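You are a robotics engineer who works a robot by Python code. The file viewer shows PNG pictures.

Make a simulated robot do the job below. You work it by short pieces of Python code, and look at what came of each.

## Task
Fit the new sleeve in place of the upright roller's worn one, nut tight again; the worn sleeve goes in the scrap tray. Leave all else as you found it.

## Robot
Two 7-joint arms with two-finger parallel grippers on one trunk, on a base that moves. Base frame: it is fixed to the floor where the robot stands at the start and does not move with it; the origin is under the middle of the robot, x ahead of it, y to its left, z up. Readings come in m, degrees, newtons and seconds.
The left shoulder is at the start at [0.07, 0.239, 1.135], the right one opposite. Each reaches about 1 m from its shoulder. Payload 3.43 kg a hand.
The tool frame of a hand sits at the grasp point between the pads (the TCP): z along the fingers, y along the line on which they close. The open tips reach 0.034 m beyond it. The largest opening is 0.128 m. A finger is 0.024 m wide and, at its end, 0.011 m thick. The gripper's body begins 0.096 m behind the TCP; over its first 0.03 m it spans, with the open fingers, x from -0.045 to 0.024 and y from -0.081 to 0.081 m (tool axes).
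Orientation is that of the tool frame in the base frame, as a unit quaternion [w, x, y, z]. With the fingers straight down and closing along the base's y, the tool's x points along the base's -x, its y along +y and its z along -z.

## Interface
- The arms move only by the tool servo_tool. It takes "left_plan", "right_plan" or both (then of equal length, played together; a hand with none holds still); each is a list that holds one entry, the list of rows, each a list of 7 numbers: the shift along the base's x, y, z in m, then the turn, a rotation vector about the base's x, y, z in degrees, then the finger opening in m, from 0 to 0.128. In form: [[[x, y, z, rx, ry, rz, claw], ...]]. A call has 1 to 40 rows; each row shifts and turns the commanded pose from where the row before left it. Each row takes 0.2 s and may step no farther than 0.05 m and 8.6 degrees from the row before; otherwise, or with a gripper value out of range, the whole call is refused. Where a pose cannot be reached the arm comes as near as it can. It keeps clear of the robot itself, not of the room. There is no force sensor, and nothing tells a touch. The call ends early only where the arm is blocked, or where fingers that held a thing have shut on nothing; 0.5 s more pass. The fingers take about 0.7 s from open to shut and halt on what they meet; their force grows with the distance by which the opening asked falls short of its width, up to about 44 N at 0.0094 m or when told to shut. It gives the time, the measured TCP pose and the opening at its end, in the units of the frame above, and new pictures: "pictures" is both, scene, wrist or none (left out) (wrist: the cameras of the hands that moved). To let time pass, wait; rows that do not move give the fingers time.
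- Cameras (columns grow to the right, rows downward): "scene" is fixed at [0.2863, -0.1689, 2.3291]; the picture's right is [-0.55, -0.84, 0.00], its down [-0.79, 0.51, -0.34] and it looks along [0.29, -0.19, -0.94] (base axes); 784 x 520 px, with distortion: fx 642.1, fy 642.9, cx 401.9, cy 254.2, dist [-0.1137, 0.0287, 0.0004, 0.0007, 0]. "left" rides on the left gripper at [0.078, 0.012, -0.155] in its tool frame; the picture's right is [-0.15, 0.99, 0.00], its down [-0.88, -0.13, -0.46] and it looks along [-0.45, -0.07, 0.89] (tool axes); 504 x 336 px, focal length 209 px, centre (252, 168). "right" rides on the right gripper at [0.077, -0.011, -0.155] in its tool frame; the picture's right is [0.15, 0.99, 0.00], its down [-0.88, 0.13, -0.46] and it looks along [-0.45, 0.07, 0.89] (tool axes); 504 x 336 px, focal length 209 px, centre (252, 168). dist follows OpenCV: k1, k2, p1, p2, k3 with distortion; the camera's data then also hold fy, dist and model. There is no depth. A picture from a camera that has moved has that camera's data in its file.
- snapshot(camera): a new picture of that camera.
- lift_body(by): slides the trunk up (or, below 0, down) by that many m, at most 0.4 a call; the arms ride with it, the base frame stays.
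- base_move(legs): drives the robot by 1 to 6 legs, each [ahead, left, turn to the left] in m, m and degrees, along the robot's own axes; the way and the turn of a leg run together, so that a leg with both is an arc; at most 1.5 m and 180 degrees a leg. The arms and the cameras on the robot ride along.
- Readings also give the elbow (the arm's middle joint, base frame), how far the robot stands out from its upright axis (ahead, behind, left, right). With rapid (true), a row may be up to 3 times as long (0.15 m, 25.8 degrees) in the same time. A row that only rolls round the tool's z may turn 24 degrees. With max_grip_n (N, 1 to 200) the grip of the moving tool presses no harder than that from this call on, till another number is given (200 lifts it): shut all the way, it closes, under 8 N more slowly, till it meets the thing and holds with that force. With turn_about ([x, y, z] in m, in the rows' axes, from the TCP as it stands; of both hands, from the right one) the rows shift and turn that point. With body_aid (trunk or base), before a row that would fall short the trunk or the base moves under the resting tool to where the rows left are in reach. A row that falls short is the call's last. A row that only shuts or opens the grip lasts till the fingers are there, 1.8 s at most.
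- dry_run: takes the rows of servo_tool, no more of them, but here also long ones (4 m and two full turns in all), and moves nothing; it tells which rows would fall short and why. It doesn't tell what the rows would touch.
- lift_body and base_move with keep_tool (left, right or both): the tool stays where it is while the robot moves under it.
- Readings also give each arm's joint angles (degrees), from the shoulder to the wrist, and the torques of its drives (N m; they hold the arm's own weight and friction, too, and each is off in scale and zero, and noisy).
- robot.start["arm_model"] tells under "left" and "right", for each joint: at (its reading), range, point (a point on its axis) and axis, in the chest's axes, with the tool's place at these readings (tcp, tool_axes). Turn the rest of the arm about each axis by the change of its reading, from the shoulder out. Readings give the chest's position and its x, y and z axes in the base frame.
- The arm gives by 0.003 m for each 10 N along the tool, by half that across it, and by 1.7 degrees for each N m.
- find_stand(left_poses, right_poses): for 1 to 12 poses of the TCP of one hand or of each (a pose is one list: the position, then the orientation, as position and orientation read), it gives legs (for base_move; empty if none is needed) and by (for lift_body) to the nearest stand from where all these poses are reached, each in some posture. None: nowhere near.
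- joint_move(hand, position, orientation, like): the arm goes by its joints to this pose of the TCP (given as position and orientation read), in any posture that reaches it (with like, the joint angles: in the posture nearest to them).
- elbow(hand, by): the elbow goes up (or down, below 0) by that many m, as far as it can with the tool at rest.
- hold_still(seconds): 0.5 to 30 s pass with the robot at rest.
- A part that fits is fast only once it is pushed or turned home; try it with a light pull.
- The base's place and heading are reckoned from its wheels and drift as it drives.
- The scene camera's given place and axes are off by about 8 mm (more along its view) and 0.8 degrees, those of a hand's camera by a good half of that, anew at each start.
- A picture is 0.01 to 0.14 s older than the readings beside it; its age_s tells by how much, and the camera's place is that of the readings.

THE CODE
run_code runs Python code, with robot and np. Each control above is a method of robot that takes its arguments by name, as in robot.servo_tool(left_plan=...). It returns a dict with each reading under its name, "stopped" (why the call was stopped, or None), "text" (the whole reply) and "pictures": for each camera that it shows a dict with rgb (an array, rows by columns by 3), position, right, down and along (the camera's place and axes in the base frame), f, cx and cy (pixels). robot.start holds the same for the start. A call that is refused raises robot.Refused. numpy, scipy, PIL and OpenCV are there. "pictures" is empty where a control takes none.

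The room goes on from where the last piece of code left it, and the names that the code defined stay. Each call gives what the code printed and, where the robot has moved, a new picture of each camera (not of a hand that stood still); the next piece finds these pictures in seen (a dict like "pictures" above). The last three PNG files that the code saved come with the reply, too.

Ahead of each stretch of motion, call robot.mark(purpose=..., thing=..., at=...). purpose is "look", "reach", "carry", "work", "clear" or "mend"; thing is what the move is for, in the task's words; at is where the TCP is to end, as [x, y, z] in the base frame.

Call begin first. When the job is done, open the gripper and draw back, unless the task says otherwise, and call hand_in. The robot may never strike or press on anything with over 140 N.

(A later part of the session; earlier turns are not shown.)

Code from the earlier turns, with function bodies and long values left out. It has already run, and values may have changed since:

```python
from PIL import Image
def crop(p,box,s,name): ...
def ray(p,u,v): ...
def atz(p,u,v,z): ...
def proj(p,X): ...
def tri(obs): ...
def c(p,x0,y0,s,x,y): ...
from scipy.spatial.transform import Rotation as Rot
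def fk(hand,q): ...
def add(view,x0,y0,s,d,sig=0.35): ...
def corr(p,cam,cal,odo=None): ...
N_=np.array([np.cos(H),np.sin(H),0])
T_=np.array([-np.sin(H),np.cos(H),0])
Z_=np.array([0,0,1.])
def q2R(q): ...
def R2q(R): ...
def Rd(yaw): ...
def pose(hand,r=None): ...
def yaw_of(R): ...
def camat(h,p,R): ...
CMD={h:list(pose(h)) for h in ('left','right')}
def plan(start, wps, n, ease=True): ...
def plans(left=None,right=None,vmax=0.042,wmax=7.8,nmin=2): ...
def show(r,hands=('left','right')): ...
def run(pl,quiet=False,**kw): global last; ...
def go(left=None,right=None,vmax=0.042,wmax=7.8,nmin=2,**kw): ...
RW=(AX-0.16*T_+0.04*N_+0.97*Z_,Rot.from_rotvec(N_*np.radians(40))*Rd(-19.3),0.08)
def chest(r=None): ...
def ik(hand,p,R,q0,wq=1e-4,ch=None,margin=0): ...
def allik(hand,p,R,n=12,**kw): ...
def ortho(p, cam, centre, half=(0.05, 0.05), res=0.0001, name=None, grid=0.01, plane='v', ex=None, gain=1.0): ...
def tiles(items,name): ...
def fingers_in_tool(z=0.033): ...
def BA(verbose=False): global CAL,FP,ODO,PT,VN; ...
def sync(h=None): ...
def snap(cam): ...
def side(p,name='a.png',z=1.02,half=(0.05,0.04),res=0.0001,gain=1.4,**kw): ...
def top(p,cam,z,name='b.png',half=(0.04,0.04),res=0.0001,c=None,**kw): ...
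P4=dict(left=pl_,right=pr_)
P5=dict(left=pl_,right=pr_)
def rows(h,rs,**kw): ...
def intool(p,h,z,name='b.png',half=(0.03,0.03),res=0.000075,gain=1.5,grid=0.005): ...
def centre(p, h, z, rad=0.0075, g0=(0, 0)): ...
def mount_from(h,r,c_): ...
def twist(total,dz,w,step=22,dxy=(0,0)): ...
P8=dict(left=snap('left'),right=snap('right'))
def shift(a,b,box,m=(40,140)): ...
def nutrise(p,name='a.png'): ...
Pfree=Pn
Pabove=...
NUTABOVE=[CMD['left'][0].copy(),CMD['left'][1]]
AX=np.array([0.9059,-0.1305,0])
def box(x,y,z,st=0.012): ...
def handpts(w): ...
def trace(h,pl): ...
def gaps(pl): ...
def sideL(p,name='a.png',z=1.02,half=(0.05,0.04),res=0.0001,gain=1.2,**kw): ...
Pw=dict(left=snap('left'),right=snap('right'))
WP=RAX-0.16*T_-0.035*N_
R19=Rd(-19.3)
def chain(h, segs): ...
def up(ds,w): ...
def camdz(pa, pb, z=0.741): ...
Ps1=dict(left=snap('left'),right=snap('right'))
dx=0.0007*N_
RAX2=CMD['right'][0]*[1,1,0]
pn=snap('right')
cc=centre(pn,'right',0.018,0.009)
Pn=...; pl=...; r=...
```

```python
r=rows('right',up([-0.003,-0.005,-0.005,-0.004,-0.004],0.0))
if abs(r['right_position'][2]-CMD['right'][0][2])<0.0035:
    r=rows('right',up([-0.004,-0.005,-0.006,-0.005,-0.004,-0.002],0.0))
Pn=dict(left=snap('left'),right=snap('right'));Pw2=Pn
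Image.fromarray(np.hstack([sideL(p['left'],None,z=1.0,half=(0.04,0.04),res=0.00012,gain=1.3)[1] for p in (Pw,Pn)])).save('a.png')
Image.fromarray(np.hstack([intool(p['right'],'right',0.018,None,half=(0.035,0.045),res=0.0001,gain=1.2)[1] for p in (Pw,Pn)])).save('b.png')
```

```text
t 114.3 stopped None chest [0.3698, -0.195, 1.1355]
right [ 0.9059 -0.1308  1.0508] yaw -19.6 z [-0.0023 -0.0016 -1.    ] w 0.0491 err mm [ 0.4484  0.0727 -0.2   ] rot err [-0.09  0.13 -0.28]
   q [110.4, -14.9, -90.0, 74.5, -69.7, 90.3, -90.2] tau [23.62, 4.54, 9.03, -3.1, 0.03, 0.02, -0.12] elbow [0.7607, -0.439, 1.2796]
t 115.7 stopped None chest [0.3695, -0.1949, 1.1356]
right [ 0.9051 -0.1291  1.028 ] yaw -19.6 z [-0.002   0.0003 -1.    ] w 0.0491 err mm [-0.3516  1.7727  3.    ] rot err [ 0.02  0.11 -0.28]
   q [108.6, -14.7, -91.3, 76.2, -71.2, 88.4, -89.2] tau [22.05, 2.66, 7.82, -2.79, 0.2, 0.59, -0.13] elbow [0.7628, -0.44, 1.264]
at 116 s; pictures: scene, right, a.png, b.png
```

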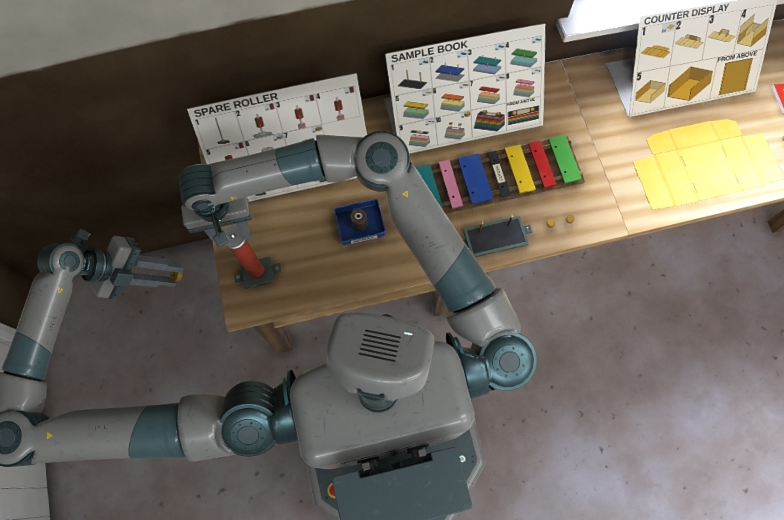

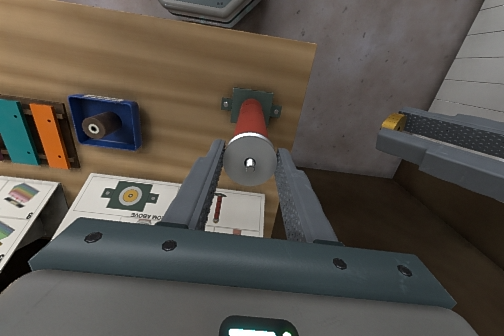

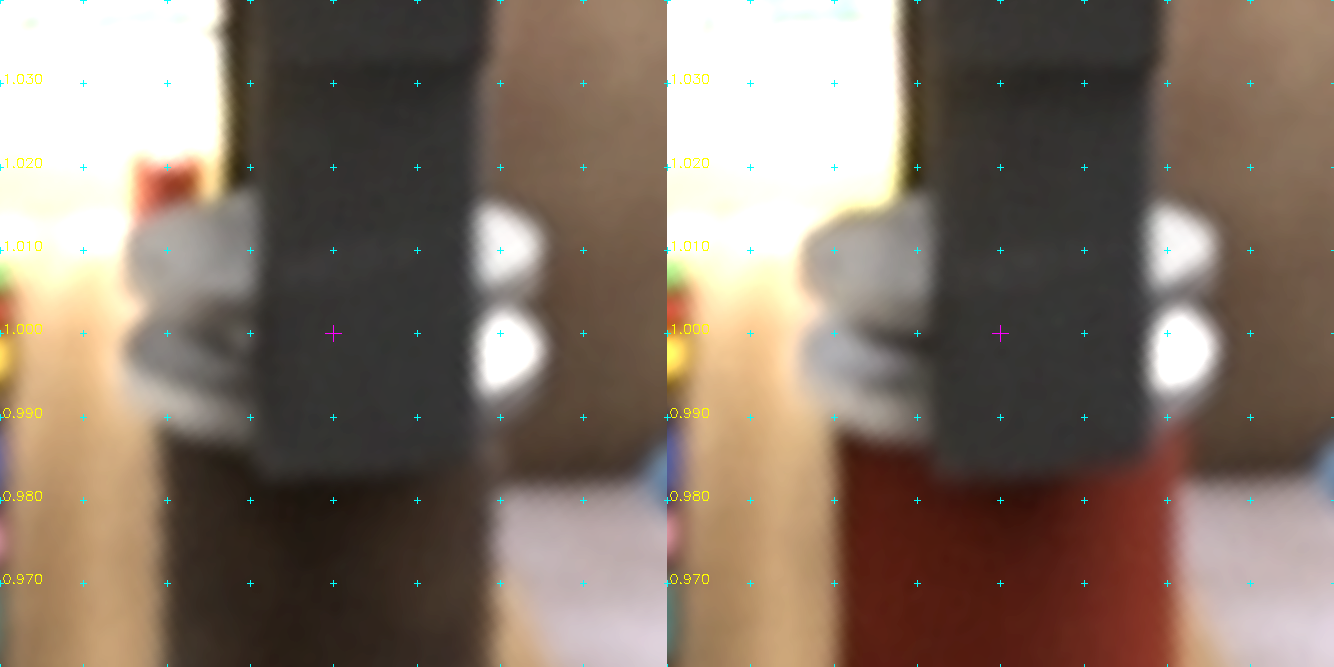

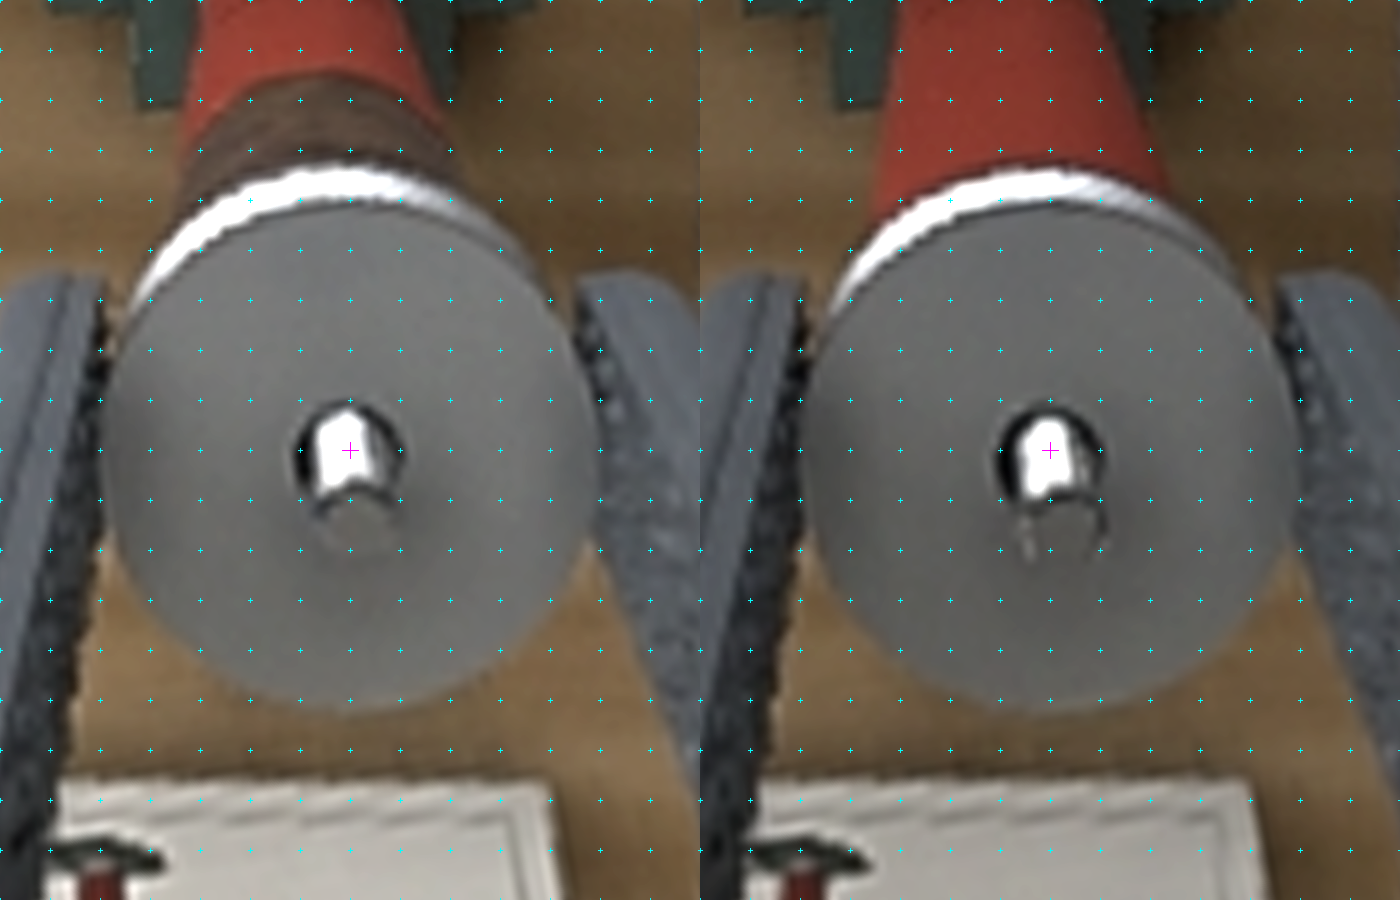

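```python
robot.mark(purpose="clear",thing="roller's washer",at=[float(a) for a in RW[0]])
r=rows('right',[[0,0,0.001,0,0,0,0.056],[0,0,0,0,0,0,0.07]]+up([0.012,0.018,0.011],0.07),quiet=True)
pl=plans(left=[(AX+0.075*T_-0.01*N_+1.074*Z_,Rot.from_rotvec(-N_*np.radians(11))*Rd(237),0.0),(NUTABOVE[0],NUTABOVE[1],0.0)],
         right=[(AX-0.03*T_+1.088*Z_,Rot.from_rotvec(N_*np.radians(2))*Rd(-19.3),0.075),(AX-0.125*T_+0.025*N_+1.06*Z_,Rot.from_rotvec(N_*np.radians(18))*Rd(-19.3),0.09),(RW[0],RW[1],0.128)],vmax=0.03)
gaps(pl);d=robot.dry_run(**pl)['text'];print(d)
```

```text
0.080 0.124 0.034 [0.9243 0.0425 0.9883] [ 0.9042 -0.1338  1.0703]
0.085 0.122 0.031 [0.9243 0.0399 0.9978] [ 0.9005 -0.1428  1.0798]
0.090 0.116 0.032 [0.9242 0.0341 1.0127] [ 0.896  -0.1589  1.088 ]
0.098 0.109 0.033 [0.9241 0.0247 1.0289] [ 0.893  -0.1826  1.0857]
0.113 0.099 0.033 [0.9238 0.0131 1.0431] [ 0.8906 -0.2096  1.0797]
0.126 0.089 0.045 [ 0.9234 -0.0003  1.0548] [ 0.889  -0.235   1.0714]
0.129 0.080 0.057 [ 0.9229 -0.0152  1.064 ] [ 0.8882 -0.254   1.062 ]
0.125 0.070 0.064 [ 0.9223 -0.0313  1.0704] [ 0.8884 -0.2657  1.0516]
0.120 0.061 0.069 [ 0.9216 -0.0482  1.0736] [ 0.8891 -0.2763  1.0379]
0.113 0.049 0.075 [ 0.9202 -0.0665  1.074 ] [ 0.8905 -0.2854  1.0214]
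0.100 0.031 0.079 [ 0.9156 -0.0897  1.0738] [ 0.8926 -0.2922  1.0023]
0.086 0.020 0.081 [ 0.9104 -0.1117  1.0732] [ 0.895  -0.2955  0.9849]
0.077 0.020 0.081 [ 0.9071 -0.1255  1.0725] [ 0.8967 -0.2964  0.9738]
0.075 0.020 0.081 [ 0.906  -0.1301  1.0723] [ 0.8973 -0.2964  0.97  ]
every row is in reach
at 118 s; pictures: scene, right
```

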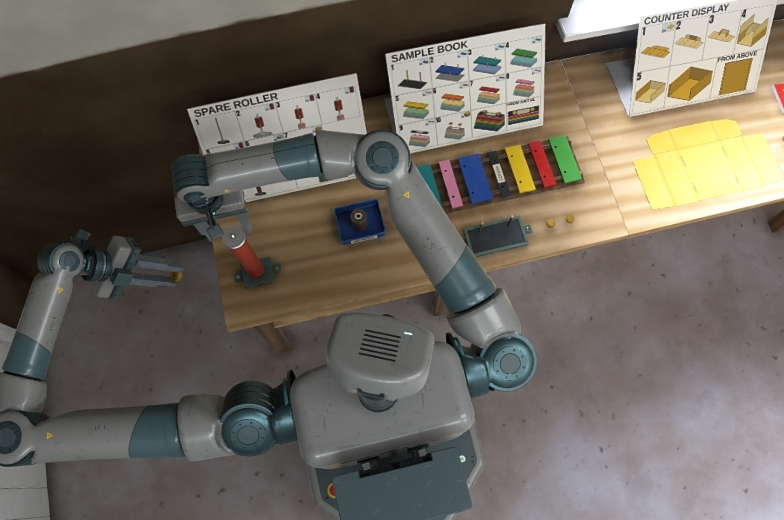

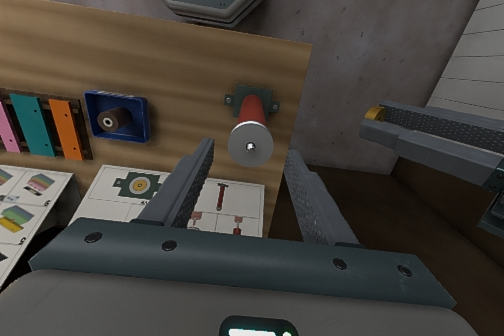

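```python
robot.mark(purpose="carry",thing="roller's nut",at=[0.906,-0.130,1.053])
r=run(pl)
Pn=dict(left=snap('left'),right=snap('right'));Pb=Pn
Image.fromarray(np.hstack([side(p['right'],None,z=1.025,half=(0.035,0.04))[1] for p in (Pabove,Pn)])).save('a.png')
Image.fromarray(np.hstack([intool(p['left'],'left',0.0615,None,half=(0.035,0.05),res=0.0001,gain=1.4)[1] for p in (Pabove,Pn)])).save('b.png')
```

```text
t 121.4 stopped None chest [0.3708, -0.1986, 1.1361]
left [ 0.9055 -0.1323  1.074 ] yaw -107.0 z [-0.0016 -0.0012 -1.    ] w 0.0291 err mm [-0.5  -2.2   1.75] rot err [-0.07  0.09  0.01]
   q [138.3, 44.3, -124.0, 119.6, -59.9, 77.5, 154.0] tau [21.51, -12.35, 11.4, -5.25, -0.46, -0.13, 0.2] elbow [0.8209, 0.1963, 1.3692]
right [ 0.8965 -0.2953  0.9705] yaw -19.2 z [ 0.2122  0.6034 -0.7686] w 0.1262 err mm [-0.7697  1.1287  0.5   ] rot err [-0.28 -0.09  0.13]
   q [88.0, 26.3, -84.5, 111.7, -86.7, 55.3, -95.8] tau [25.38, -0.67, 10.52, -0.06, 0.08, -0.59, -0.1] elbow [0.6761, -0.7322, 1.1272]
at 121 s; pictures: scene, right, left, a.png, b.png
```

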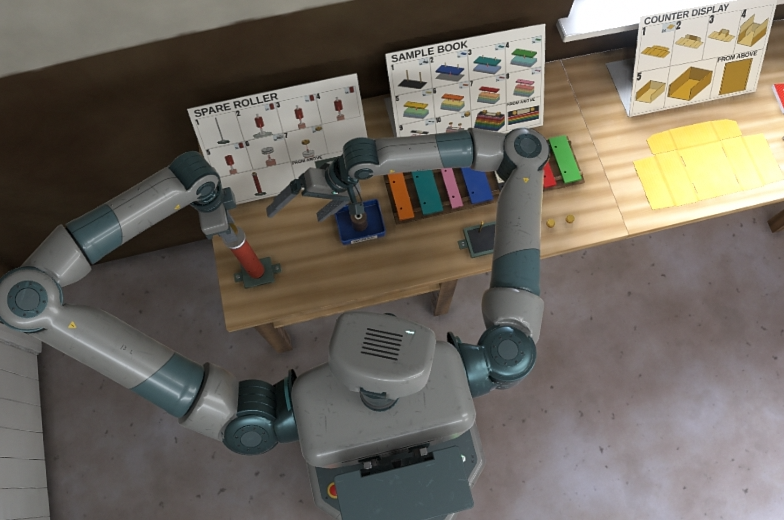

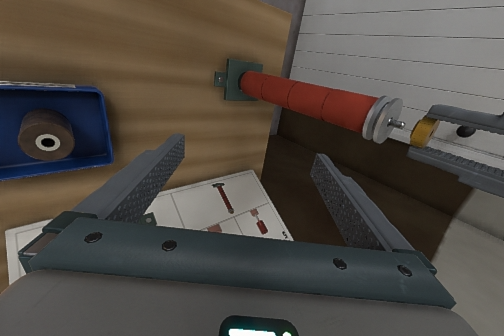

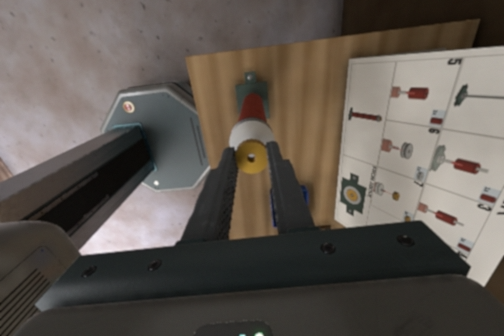

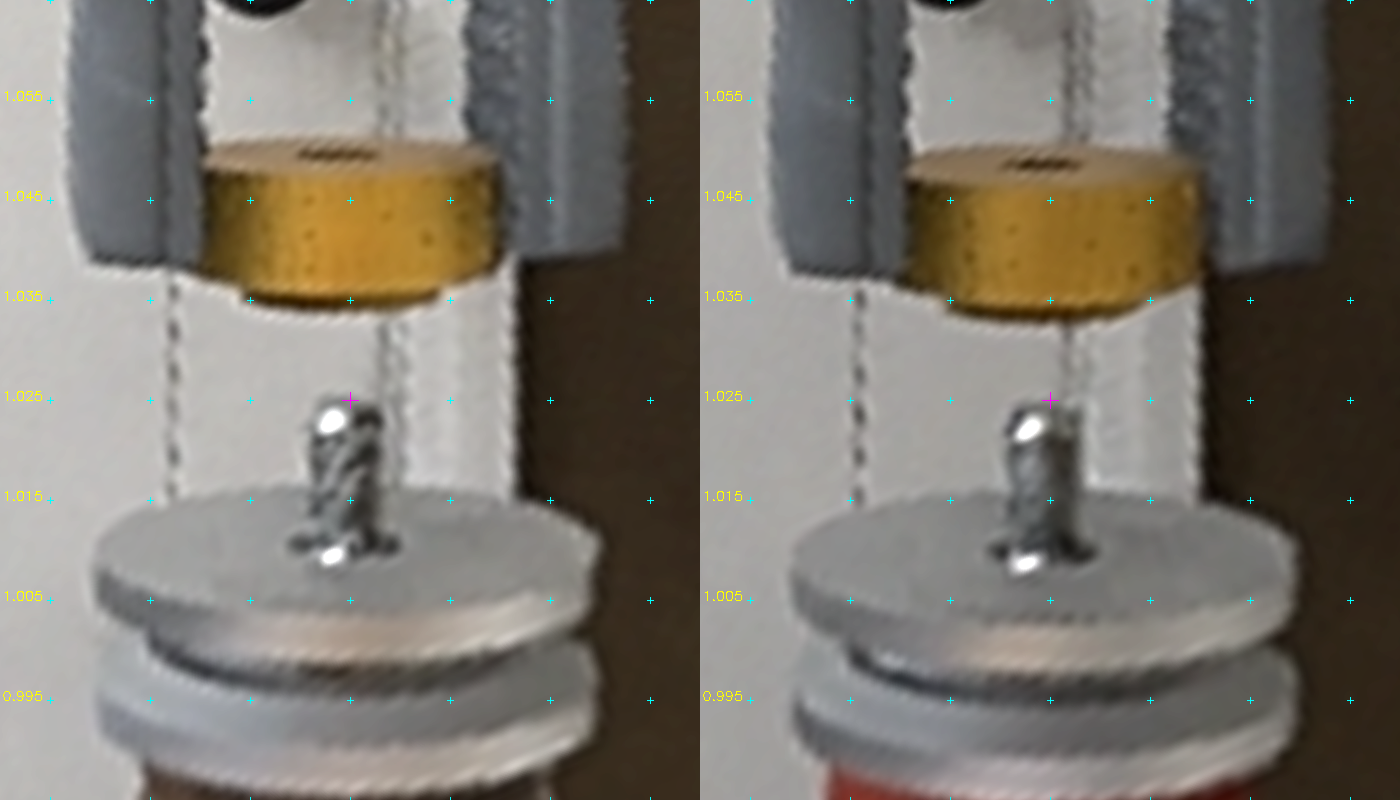

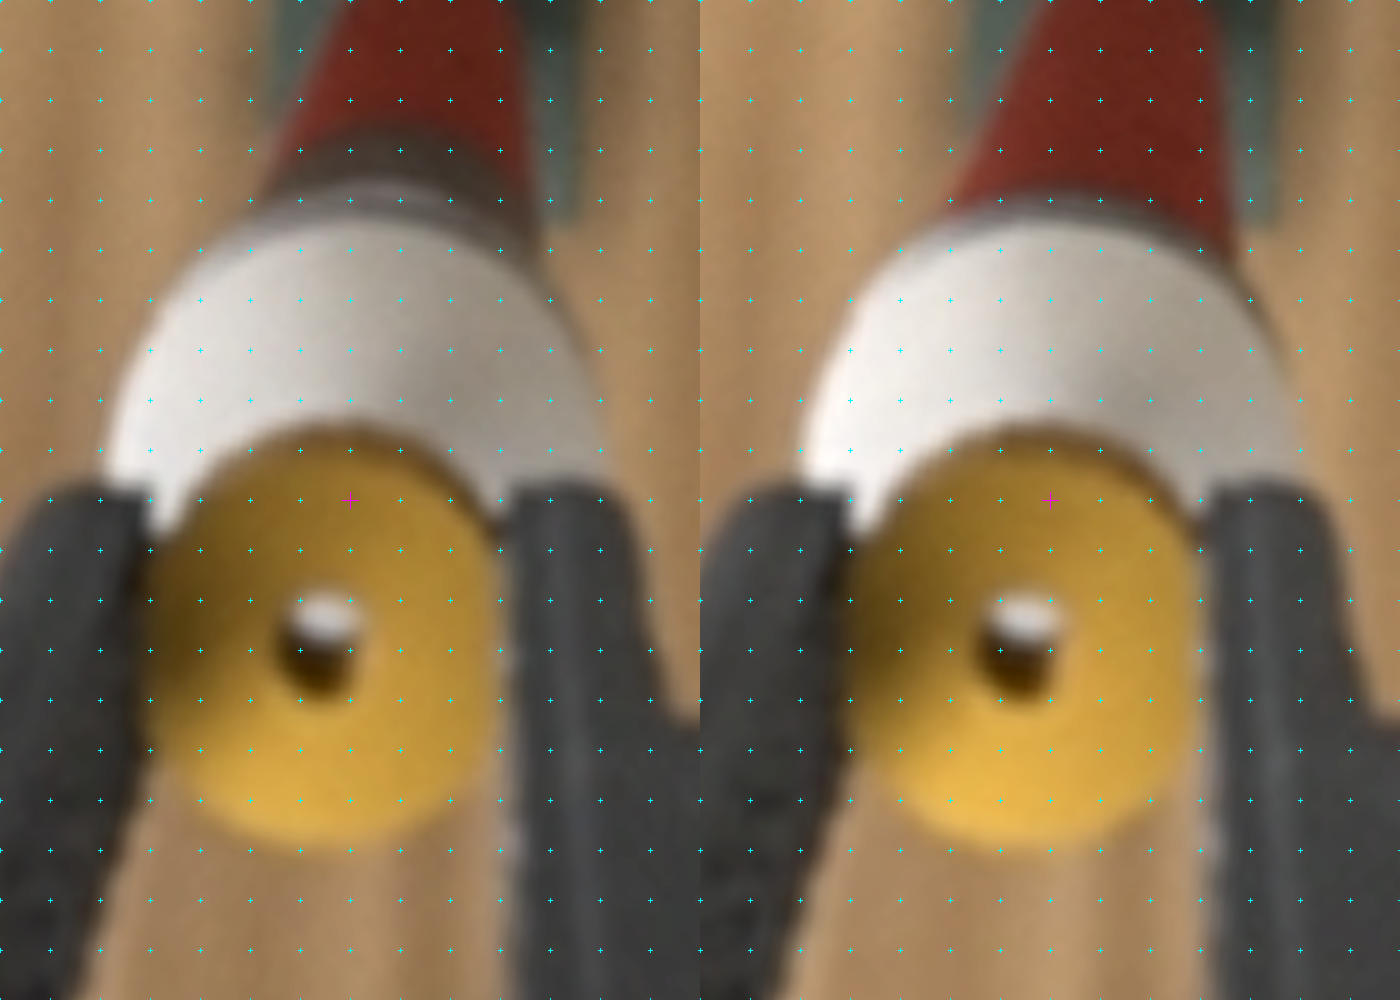

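```python
REF8=side(P8['right'],None)[0]
def nutrise(p,name='a.png'):
    b=side(p,name)[0];g=lambda a:a[...,2]
    w=shift(g(REF8),g(b),(230,570,760,780),(40,40));n=shift(REF8,b,(390,310,600,420))
    print('washer',w,'nut',n,'nut-washer',n[0]-w[0]);return (n[0]-w[0])[1]
nutrise(P5['right'],None);nutrise(P4['right'],None);nutrise(Pfree['right'],None)
r=rows('left',up([-0.003,-0.005,-0.004,-0.003,-0.003,-0.0025],0.0),max_grip_n=200)
Pn=dict(left=snap('left'),right=snap('right'));print(centre(Pn['left'],'left',0.0228))
h=nutrise(Pn['right']);intool(Pn['left'],'left',0.0228);
```

```text
washer (array([0.6, 1.3]), 0.98) nut (array([0.2, 0.2]), 0.78) nut-washer [-0.4 -1.1]
washer (array([0.6, 1.3]), 0.98) nut (array([0.5, 0.1]), 0.88) nut-washer [-0.1 -1.2]
washer (array([0. , 0.1]), 0.99) nut (array([-0.2,  5.2]), 0.95) nut-washer [-0.2  5.1]
t 122.8 stopped None chest [0.3713, -0.1981, 1.1361]
left [ 0.9059 -0.1304  1.0538] yaw -106.8 z [ 0.  0. -1.] w 0.0291 err mm [-0.1  -0.3   2.05] rot err [0.   0.   0.17]
   q [136.7, 44.5, -124.8, 121.0, -62.1, 75.7, 155.2] tau [20.1, -12.34, 11.85, -2.33, -0.01, -1.12, 0.18] elbow [0.8274, 0.1931, 1.3598]
(array([ 2.07, -0.06]), np.float64(0.183))
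washer (array([0.6, 0.9]), 0.96) nut (array([1. , 4.8]), 0.96) nut-washer [0.4 3.9]
at 123 s; pictures: scene, left, a.png, b.png
```

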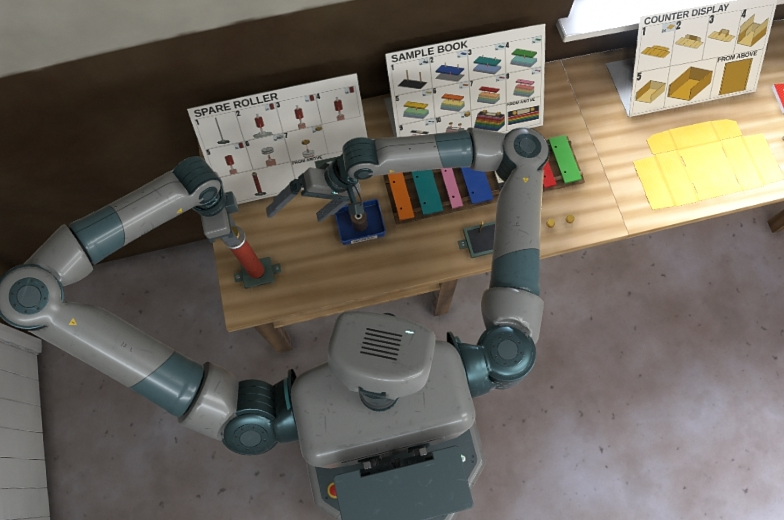

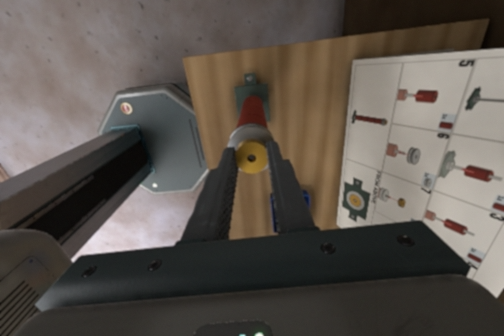

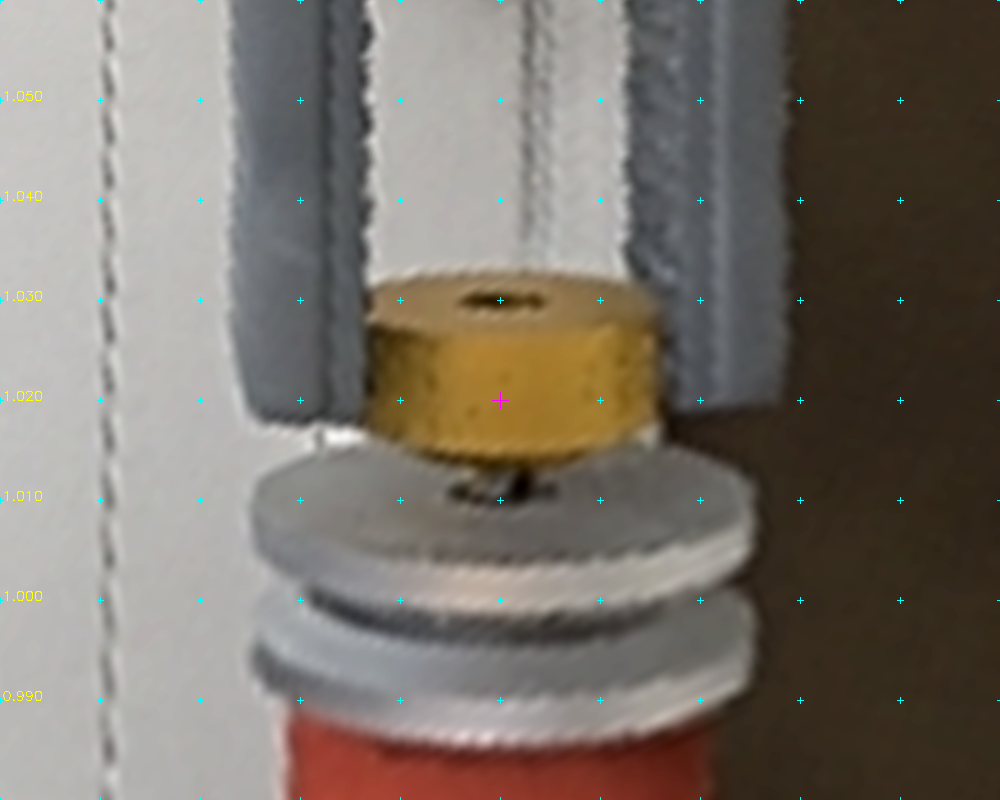

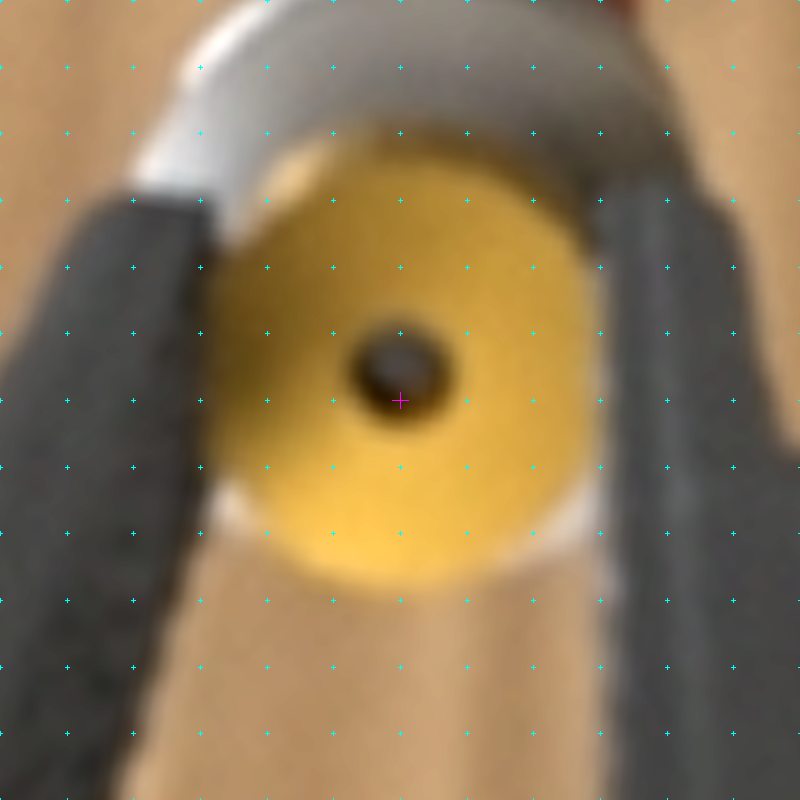

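```python
robot.mark(purpose="work",thing="roller's nut (screw on)",at=[0.906,-0.130,1.048])
r=rows('left',twist(-330,-0.0016,0.0,22));ON=330
Pn=dict(left=snap('left'),right=snap('right'));print(centre(Pn['left'],'left',0.0228))
def nutrise(p,name='a.png'):
    b=side(p,name)[0];g=lambda a:a[...,2]
    w=shift(g(REF8),g(b),(230,570,760,780),(40,40));n=shift(REF8,b,(470,310,560,420))
    print('washer',w,'nut',n,'nut-washer',n[0]-w[0]);return (n[0]-w[0])[1]
h=nutrise(Pn['right']);intool(Pn['left'],'left',0.0228);
```

```text
t 126.5 stopped None chest [0.3708, -0.1983, 1.1356]
left [ 0.906  -0.1312  1.0523] yaw -76.8 z [ 0.0003 -0.0028 -1.    ] w 0.0291 err mm [ 0.   -1.1   2.15] rot err [-0.16 -0.02  0.24]
   q [106.8, 50.1, -85.1, 121.0, -71.7, 99.3, -164.7] tau [21.61, -6.23, 12.71, -1.15, -0.12, -0.72, 0.2] elbow [0.8819, 0.2019, 1.2238]
(array([ 1.92, -0.12]), np.float64(0.061))
washer (array([-0.4,  1.2]), 0.97) nut (array([-1.4,  3.8]), 0.8) nut-washer [-1.   2.6]
at 126 s; pictures: scene, left, a.png, b.png
```

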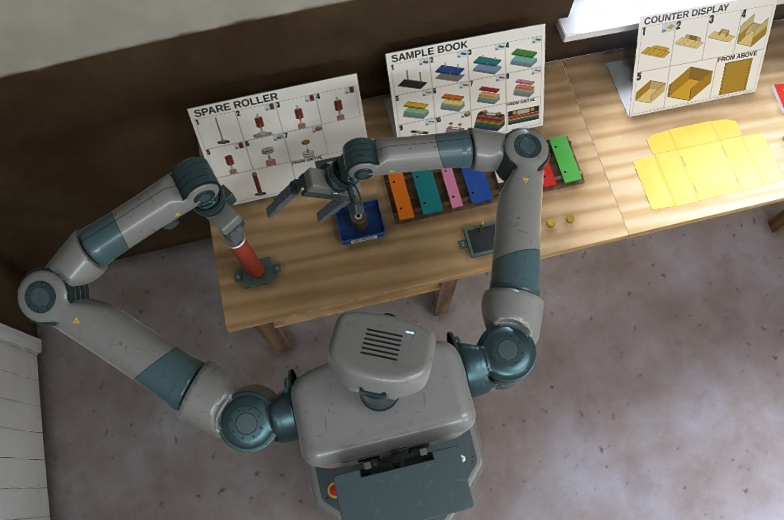

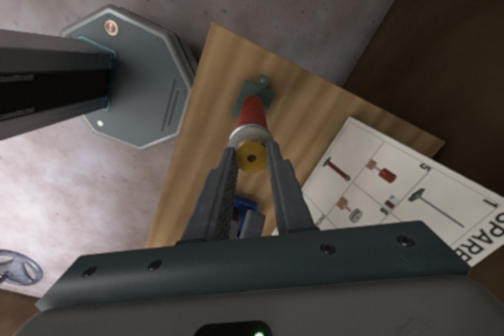

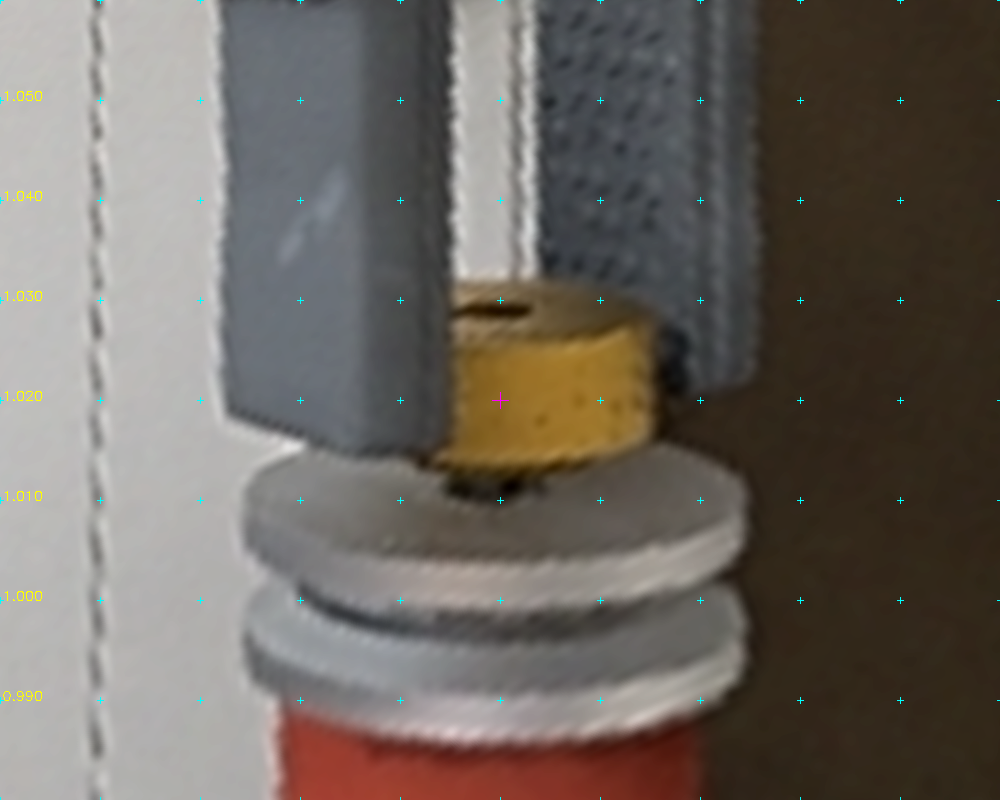

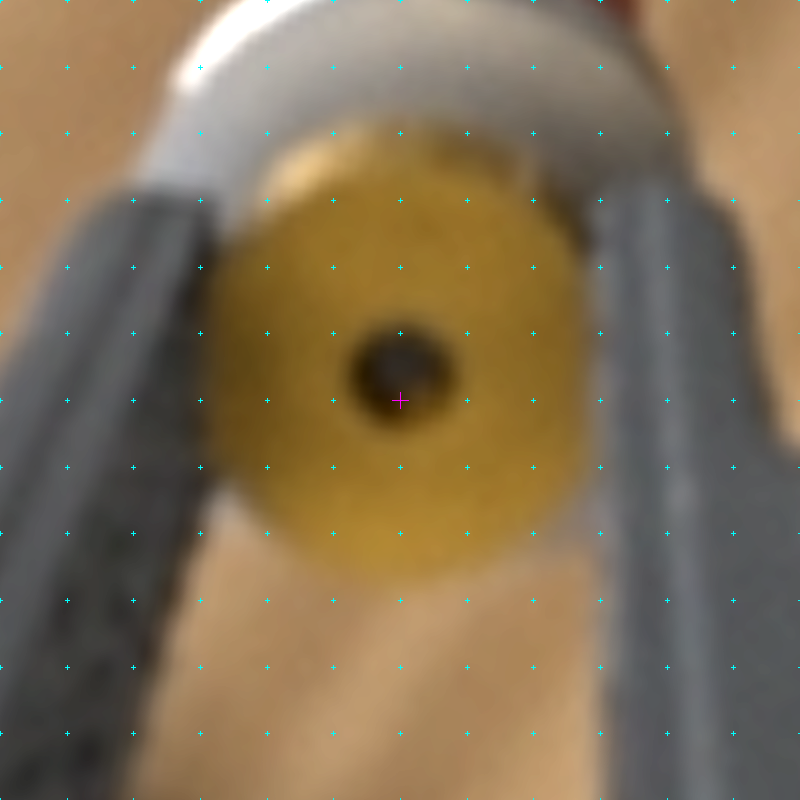

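```python
hprev=h
for i in range(3):
    r=rows('left',[[0,0,0,0,0,0,0.044]]+twist(330,0.0002,0.044,23.6,dxy=(0.0002,0.0009) if i==0 else (0,0))+[[0,0,0,0,0,0,0.0]]+twist(-330,-0.00135,0.0,23.6));ON+=330
    Pn=dict(left=snap('left'),right=snap('right'));print(ON,centre(Pn['left'],'left',0.0228))
    h=nutrise(Pn['right']);intool(Pn['left'],'left',0.0228)
    d=hprev-h;hprev=h
    if r['stopped'] or not 0.7<d<1.6 or abs(r['left_joint torques'][6]-0.25)>0.3: break
```

```text
t 134.3 stopped None chest [0.371, -0.1983, 1.1346]
left [ 0.9066 -0.1291  1.0496] yaw -77.1 z [ 0.005  -0.0066 -1.    ] w 0.0304 err mm [0.4 0.1 0.6] rot err [-0.38 -0.29 -0.09]
   q [106.6, 50.4, -84.9, 121.5, -72.0, 99.0, -164.8] tau [22.42, -5.45, 12.94, -0.67, 0.8, 0.23, 0.0] elbow [0.8816, 0.2015, 1.2214]
660 (array([1.12, 0.01]), np.float64(0.08))
washer (array([-0.4,  1.2]), 0.95) nut (array([-1.3,  2.6]), 0.84) nut-washer [-0.9  1.4]
t 142.1 stopped None chest [0.3708, -0.1983, 1.1367]
left [ 0.9066 -0.1309  1.0493] yaw -76.9 z [ 0.0044 -0.0009 -1.    ] w 0.0307 err mm [ 0.4  -1.7   1.45] rot err [-0.05 -0.25  0.07]
   q [106.7, 50.3, -85.3, 121.4, -72.1, 99.0, -164.7] tau [22.98, -5.16, 12.67, -2.03, 0.19, 0.16, 0.24] elbow [0.8821, 0.2009, 1.2235]
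990 (array([1.4 , 0.15]), np.float64(0.114))
washer (array([-0.2,  1.2]), 0.96) nut (array([-1.2,  1.5]), 0.84) nut-washer [-1.   0.3]
t 149.9 stopped None chest [0.3711, -0.1988, 1.1356]
left [ 0.9062 -0.1313  1.0464] yaw -77.1 z [ 0.0006 -0.0056 -1.    ] w 0.0286 err mm [-0.  -2.1 -0.3] rot err [-0.32 -0.04 -0.09]
   q [106.0, 50.4, -84.7, 121.6, -72.3, 99.1, -164.7] tau [22.54, -4.85, 12.76, -0.38, 0.97, 0.27, 0.26] elbow [0.8839, 0.2039, 1.222]
1320 (array([1.27, 0.12]), np.float64(0.063))
washer (array([-0.4,  1.2]), 0.95) nut (array([-1.9,  0.8]), 0.73) nut-washer [-1.5 -0.4]
at 150 s; pictures: scene, left, a.png, b.png
```

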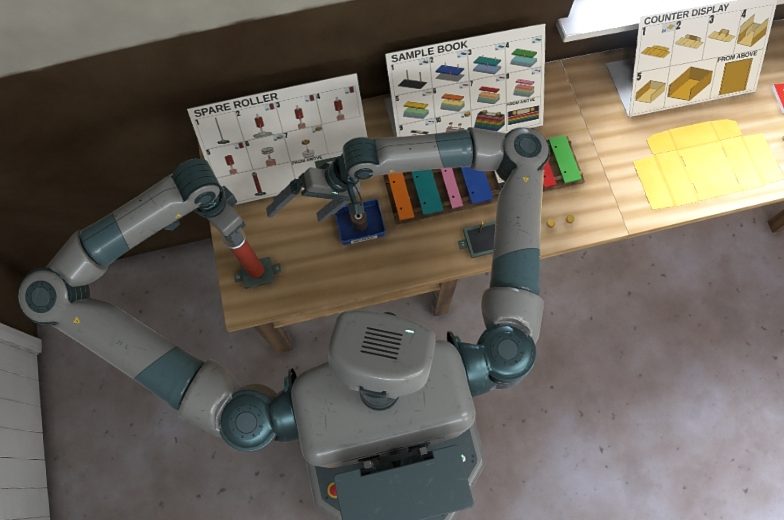

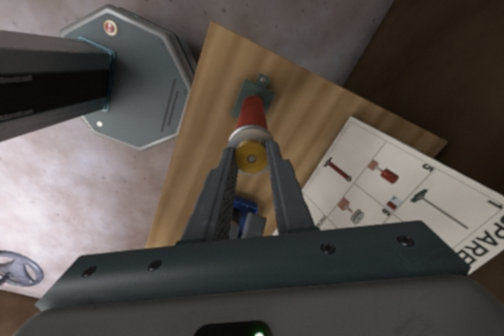

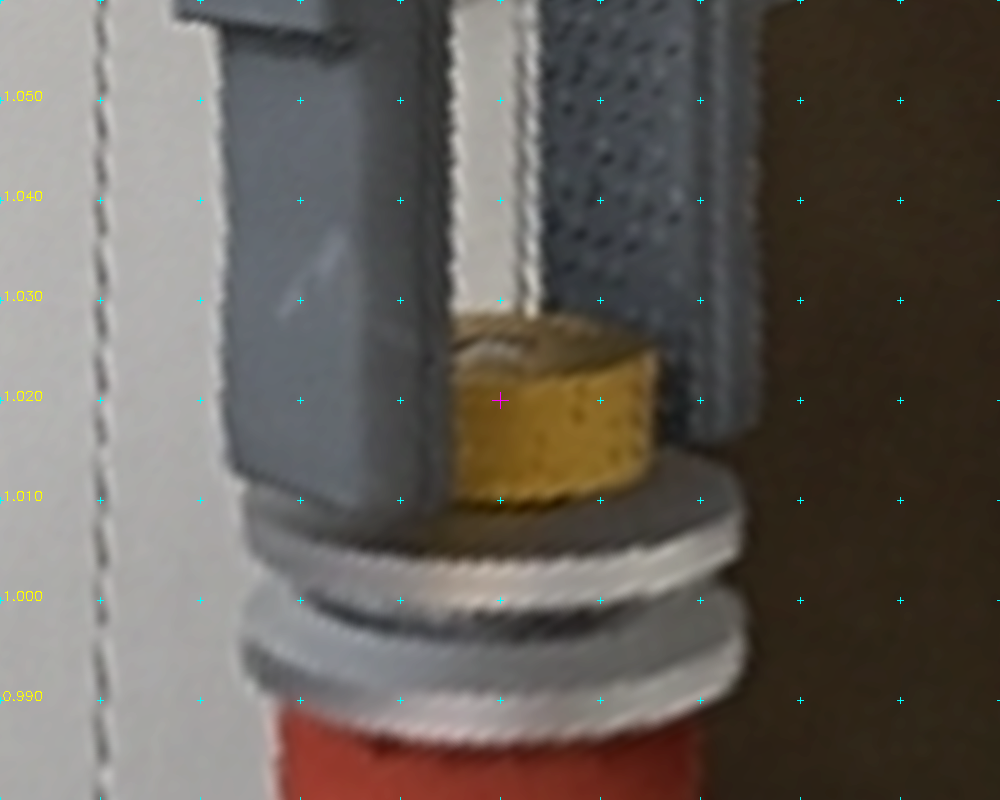

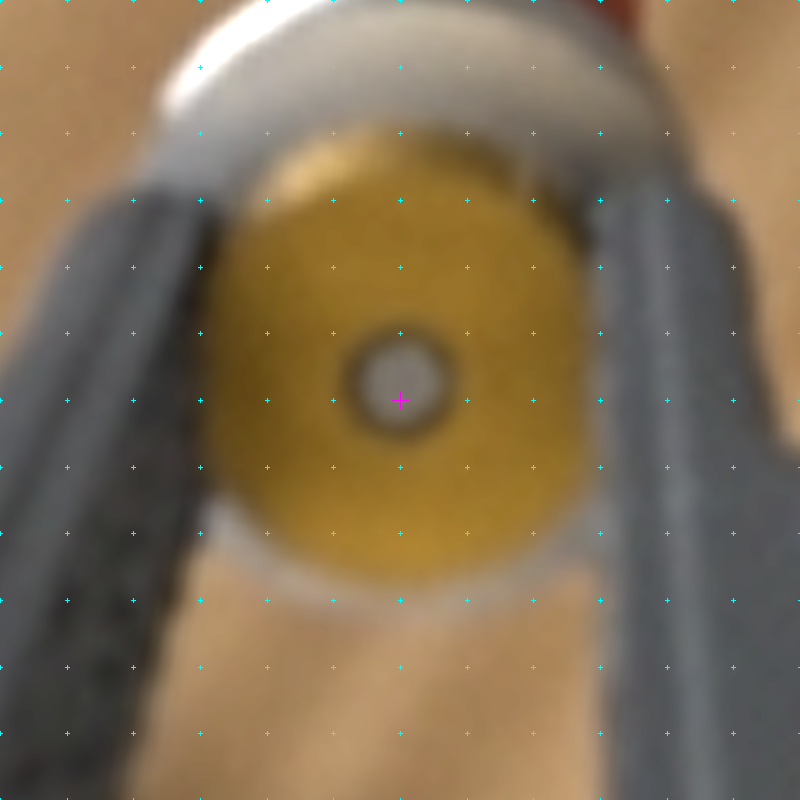

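```python
robot.mark(purpose="work",thing="roller's nut (tighten)",at=[0.906,-0.130,1.047])
r=rows('left',[[0,0,0,0,0,0,0.044]]+twist(270,0.0002,0.044,23.6)+[[0,0,0,0,0,0,0.0]]+twist(-100,-0.0004,0.0,20));ON+=100
left_stroke=170;TL=[]
def rep(r):
    p,R,w=pose('left',r);e=np.degrees((R*CMD['left'][1].inv()).as_rotvec())[2]
    print(ON,'tau7',r['left_joint torques'][6],'lag %.2f'%e,'w',w,'q7',r['left_joint angles'][6],r['stopped']);return r['left_joint torques'][6]
t7=rep(r)
while t7>-0.15 and left_stroke>=12 and not r['stopped']:
    r=rows('left',[[0,0,0,0,0,-6,0.0],[0,0,0,0,0,-6,0.0]],quiet=True);ON+=12;left_stroke-=12;t7=rep(r)
    if ON>=1516: break
Pn=dict(left=snap('left'),right=snap('right'));TL.append((ON,Pn));print(ON,centre(Pn['left'],'left',0.0228))
h=nutrise(Pn['right']);intool(Pn['left'],'left',0.0228);
```

```text
t 155.5 stopped None chest [0.3696, -0.1974, 1.1347]
left [ 0.9061 -0.1279  1.0468] yaw 93.1 z [-0.0044  0.007  -1.    ] w 0.0286 err mm [-0.1  1.3  0.3] rot err [0.4  0.25 0.08]
   q [119.9, 49.5, -103.0, 121.2, -68.6, 89.3, 1.8] tau [22.43, -11.71, 13.14, -3.05, 0.27, -1.31, 0.01] elbow [0.8639, 0.2034, 1.2774]
1420 tau7 0.01 lag 0.08 w 0.0286 q7 1.8 None
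1432 tau7 0.06 lag 0.24 w 0.0286 q7 -9.7 None
1444 tau7 0.12 lag 0.22 w 0.0286 q7 -21.3 None
1456 tau7 0.06 lag 0.13 w 0.0286 q7 -33.1 None
1468 tau7 -0.18 lag 0.65 w 0.0286 q7 -44.6 None
1468 (array([1.56, 0.1 ]), np.float64(0.035))
washer (array([-0.5,  1. ]), 0.97) nut (array([-1. ,  0.4]), 0.76) nut-washer [-0.5 -0.6]
at 159 s; pictures: scene, left, a.png, b.png
```

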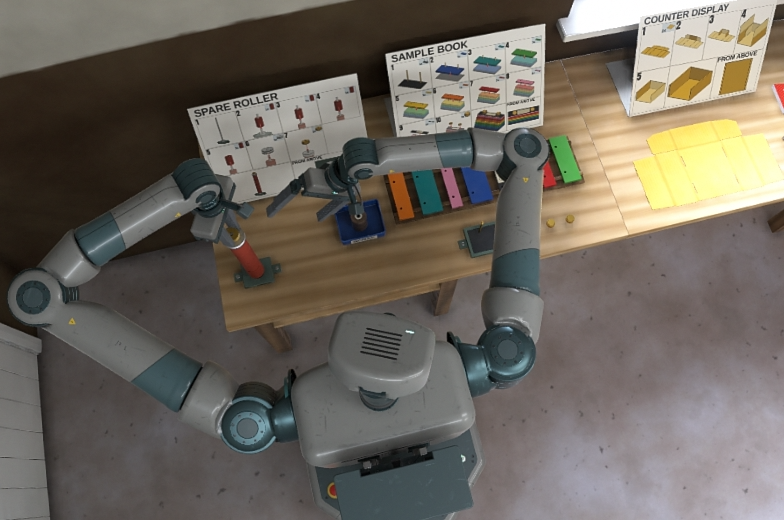

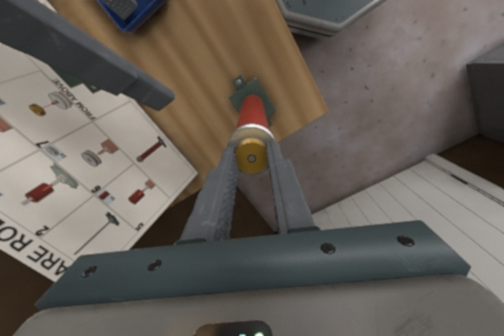

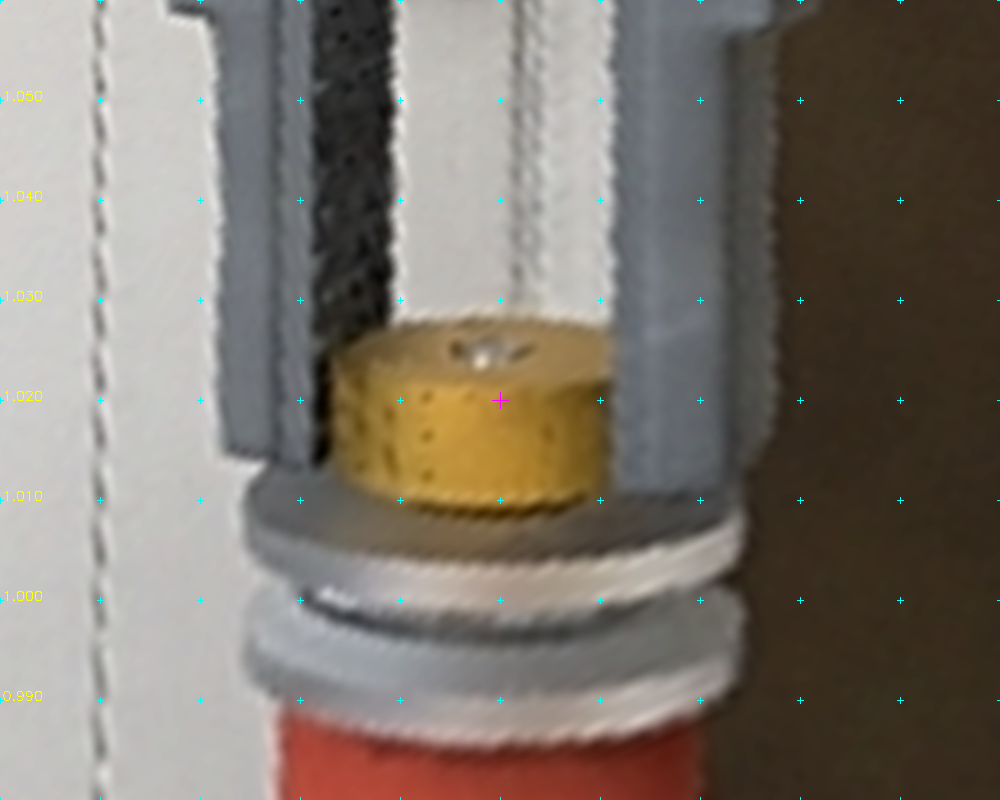

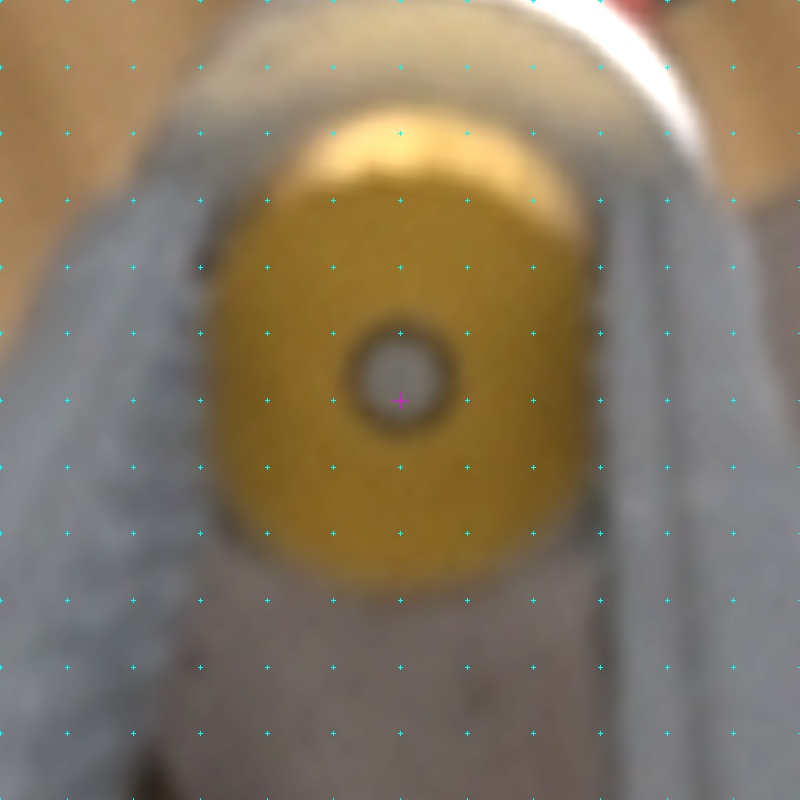

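```python
for i in range(3):
    r=rows('left',[[0,0,0,0,0,-5,0.0]],quiet=True);ON+=5;left_stroke-=5;t7=rep(r)
    Pn=dict(left=snap('left'),right=snap('right'));TL.append((ON,Pn))
    if t7<-0.65 or r['stopped'] or r['left_width']>0.0295: break
show(r,['left'])
Image.fromarray(np.vstack([side(p['right'],None,z=1.017,half=(0.035,0.014),res=0.00007,grid=0)[1] for o,p in TL])).save('a.png')
```

```text
1473 tau7 -0.29 lag 0.71 w 0.0286 q7 -49.3 None
1478 tau7 -0.09 lag 1.11 w 0.0286 q7 -53.6 None
1483 tau7 -0.42 lag 0.96 w 0.0287 q7 -58.5 None
t 161.1 stopped None chest [0.3716, -0.197, 1.1355]
left [ 0.9071 -0.1299  1.0468] yaw 31.0 z [ 0.0063 -0.0003 -1.    ] w 0.0287 err mm [ 0.9 -0.7  0.3] rot err [-0.02 -0.36  0.96]
   q [114.2, 50.3, -95.5, 121.6, -70.5, 93.3, -58.5] tau [22.56, -8.88, 13.26, 1.44, 0.91, -0.44, -0.42] elbow [0.8724, 0.2068, 1.2572]
at 161 s; pictures: scene, left, a.png
```

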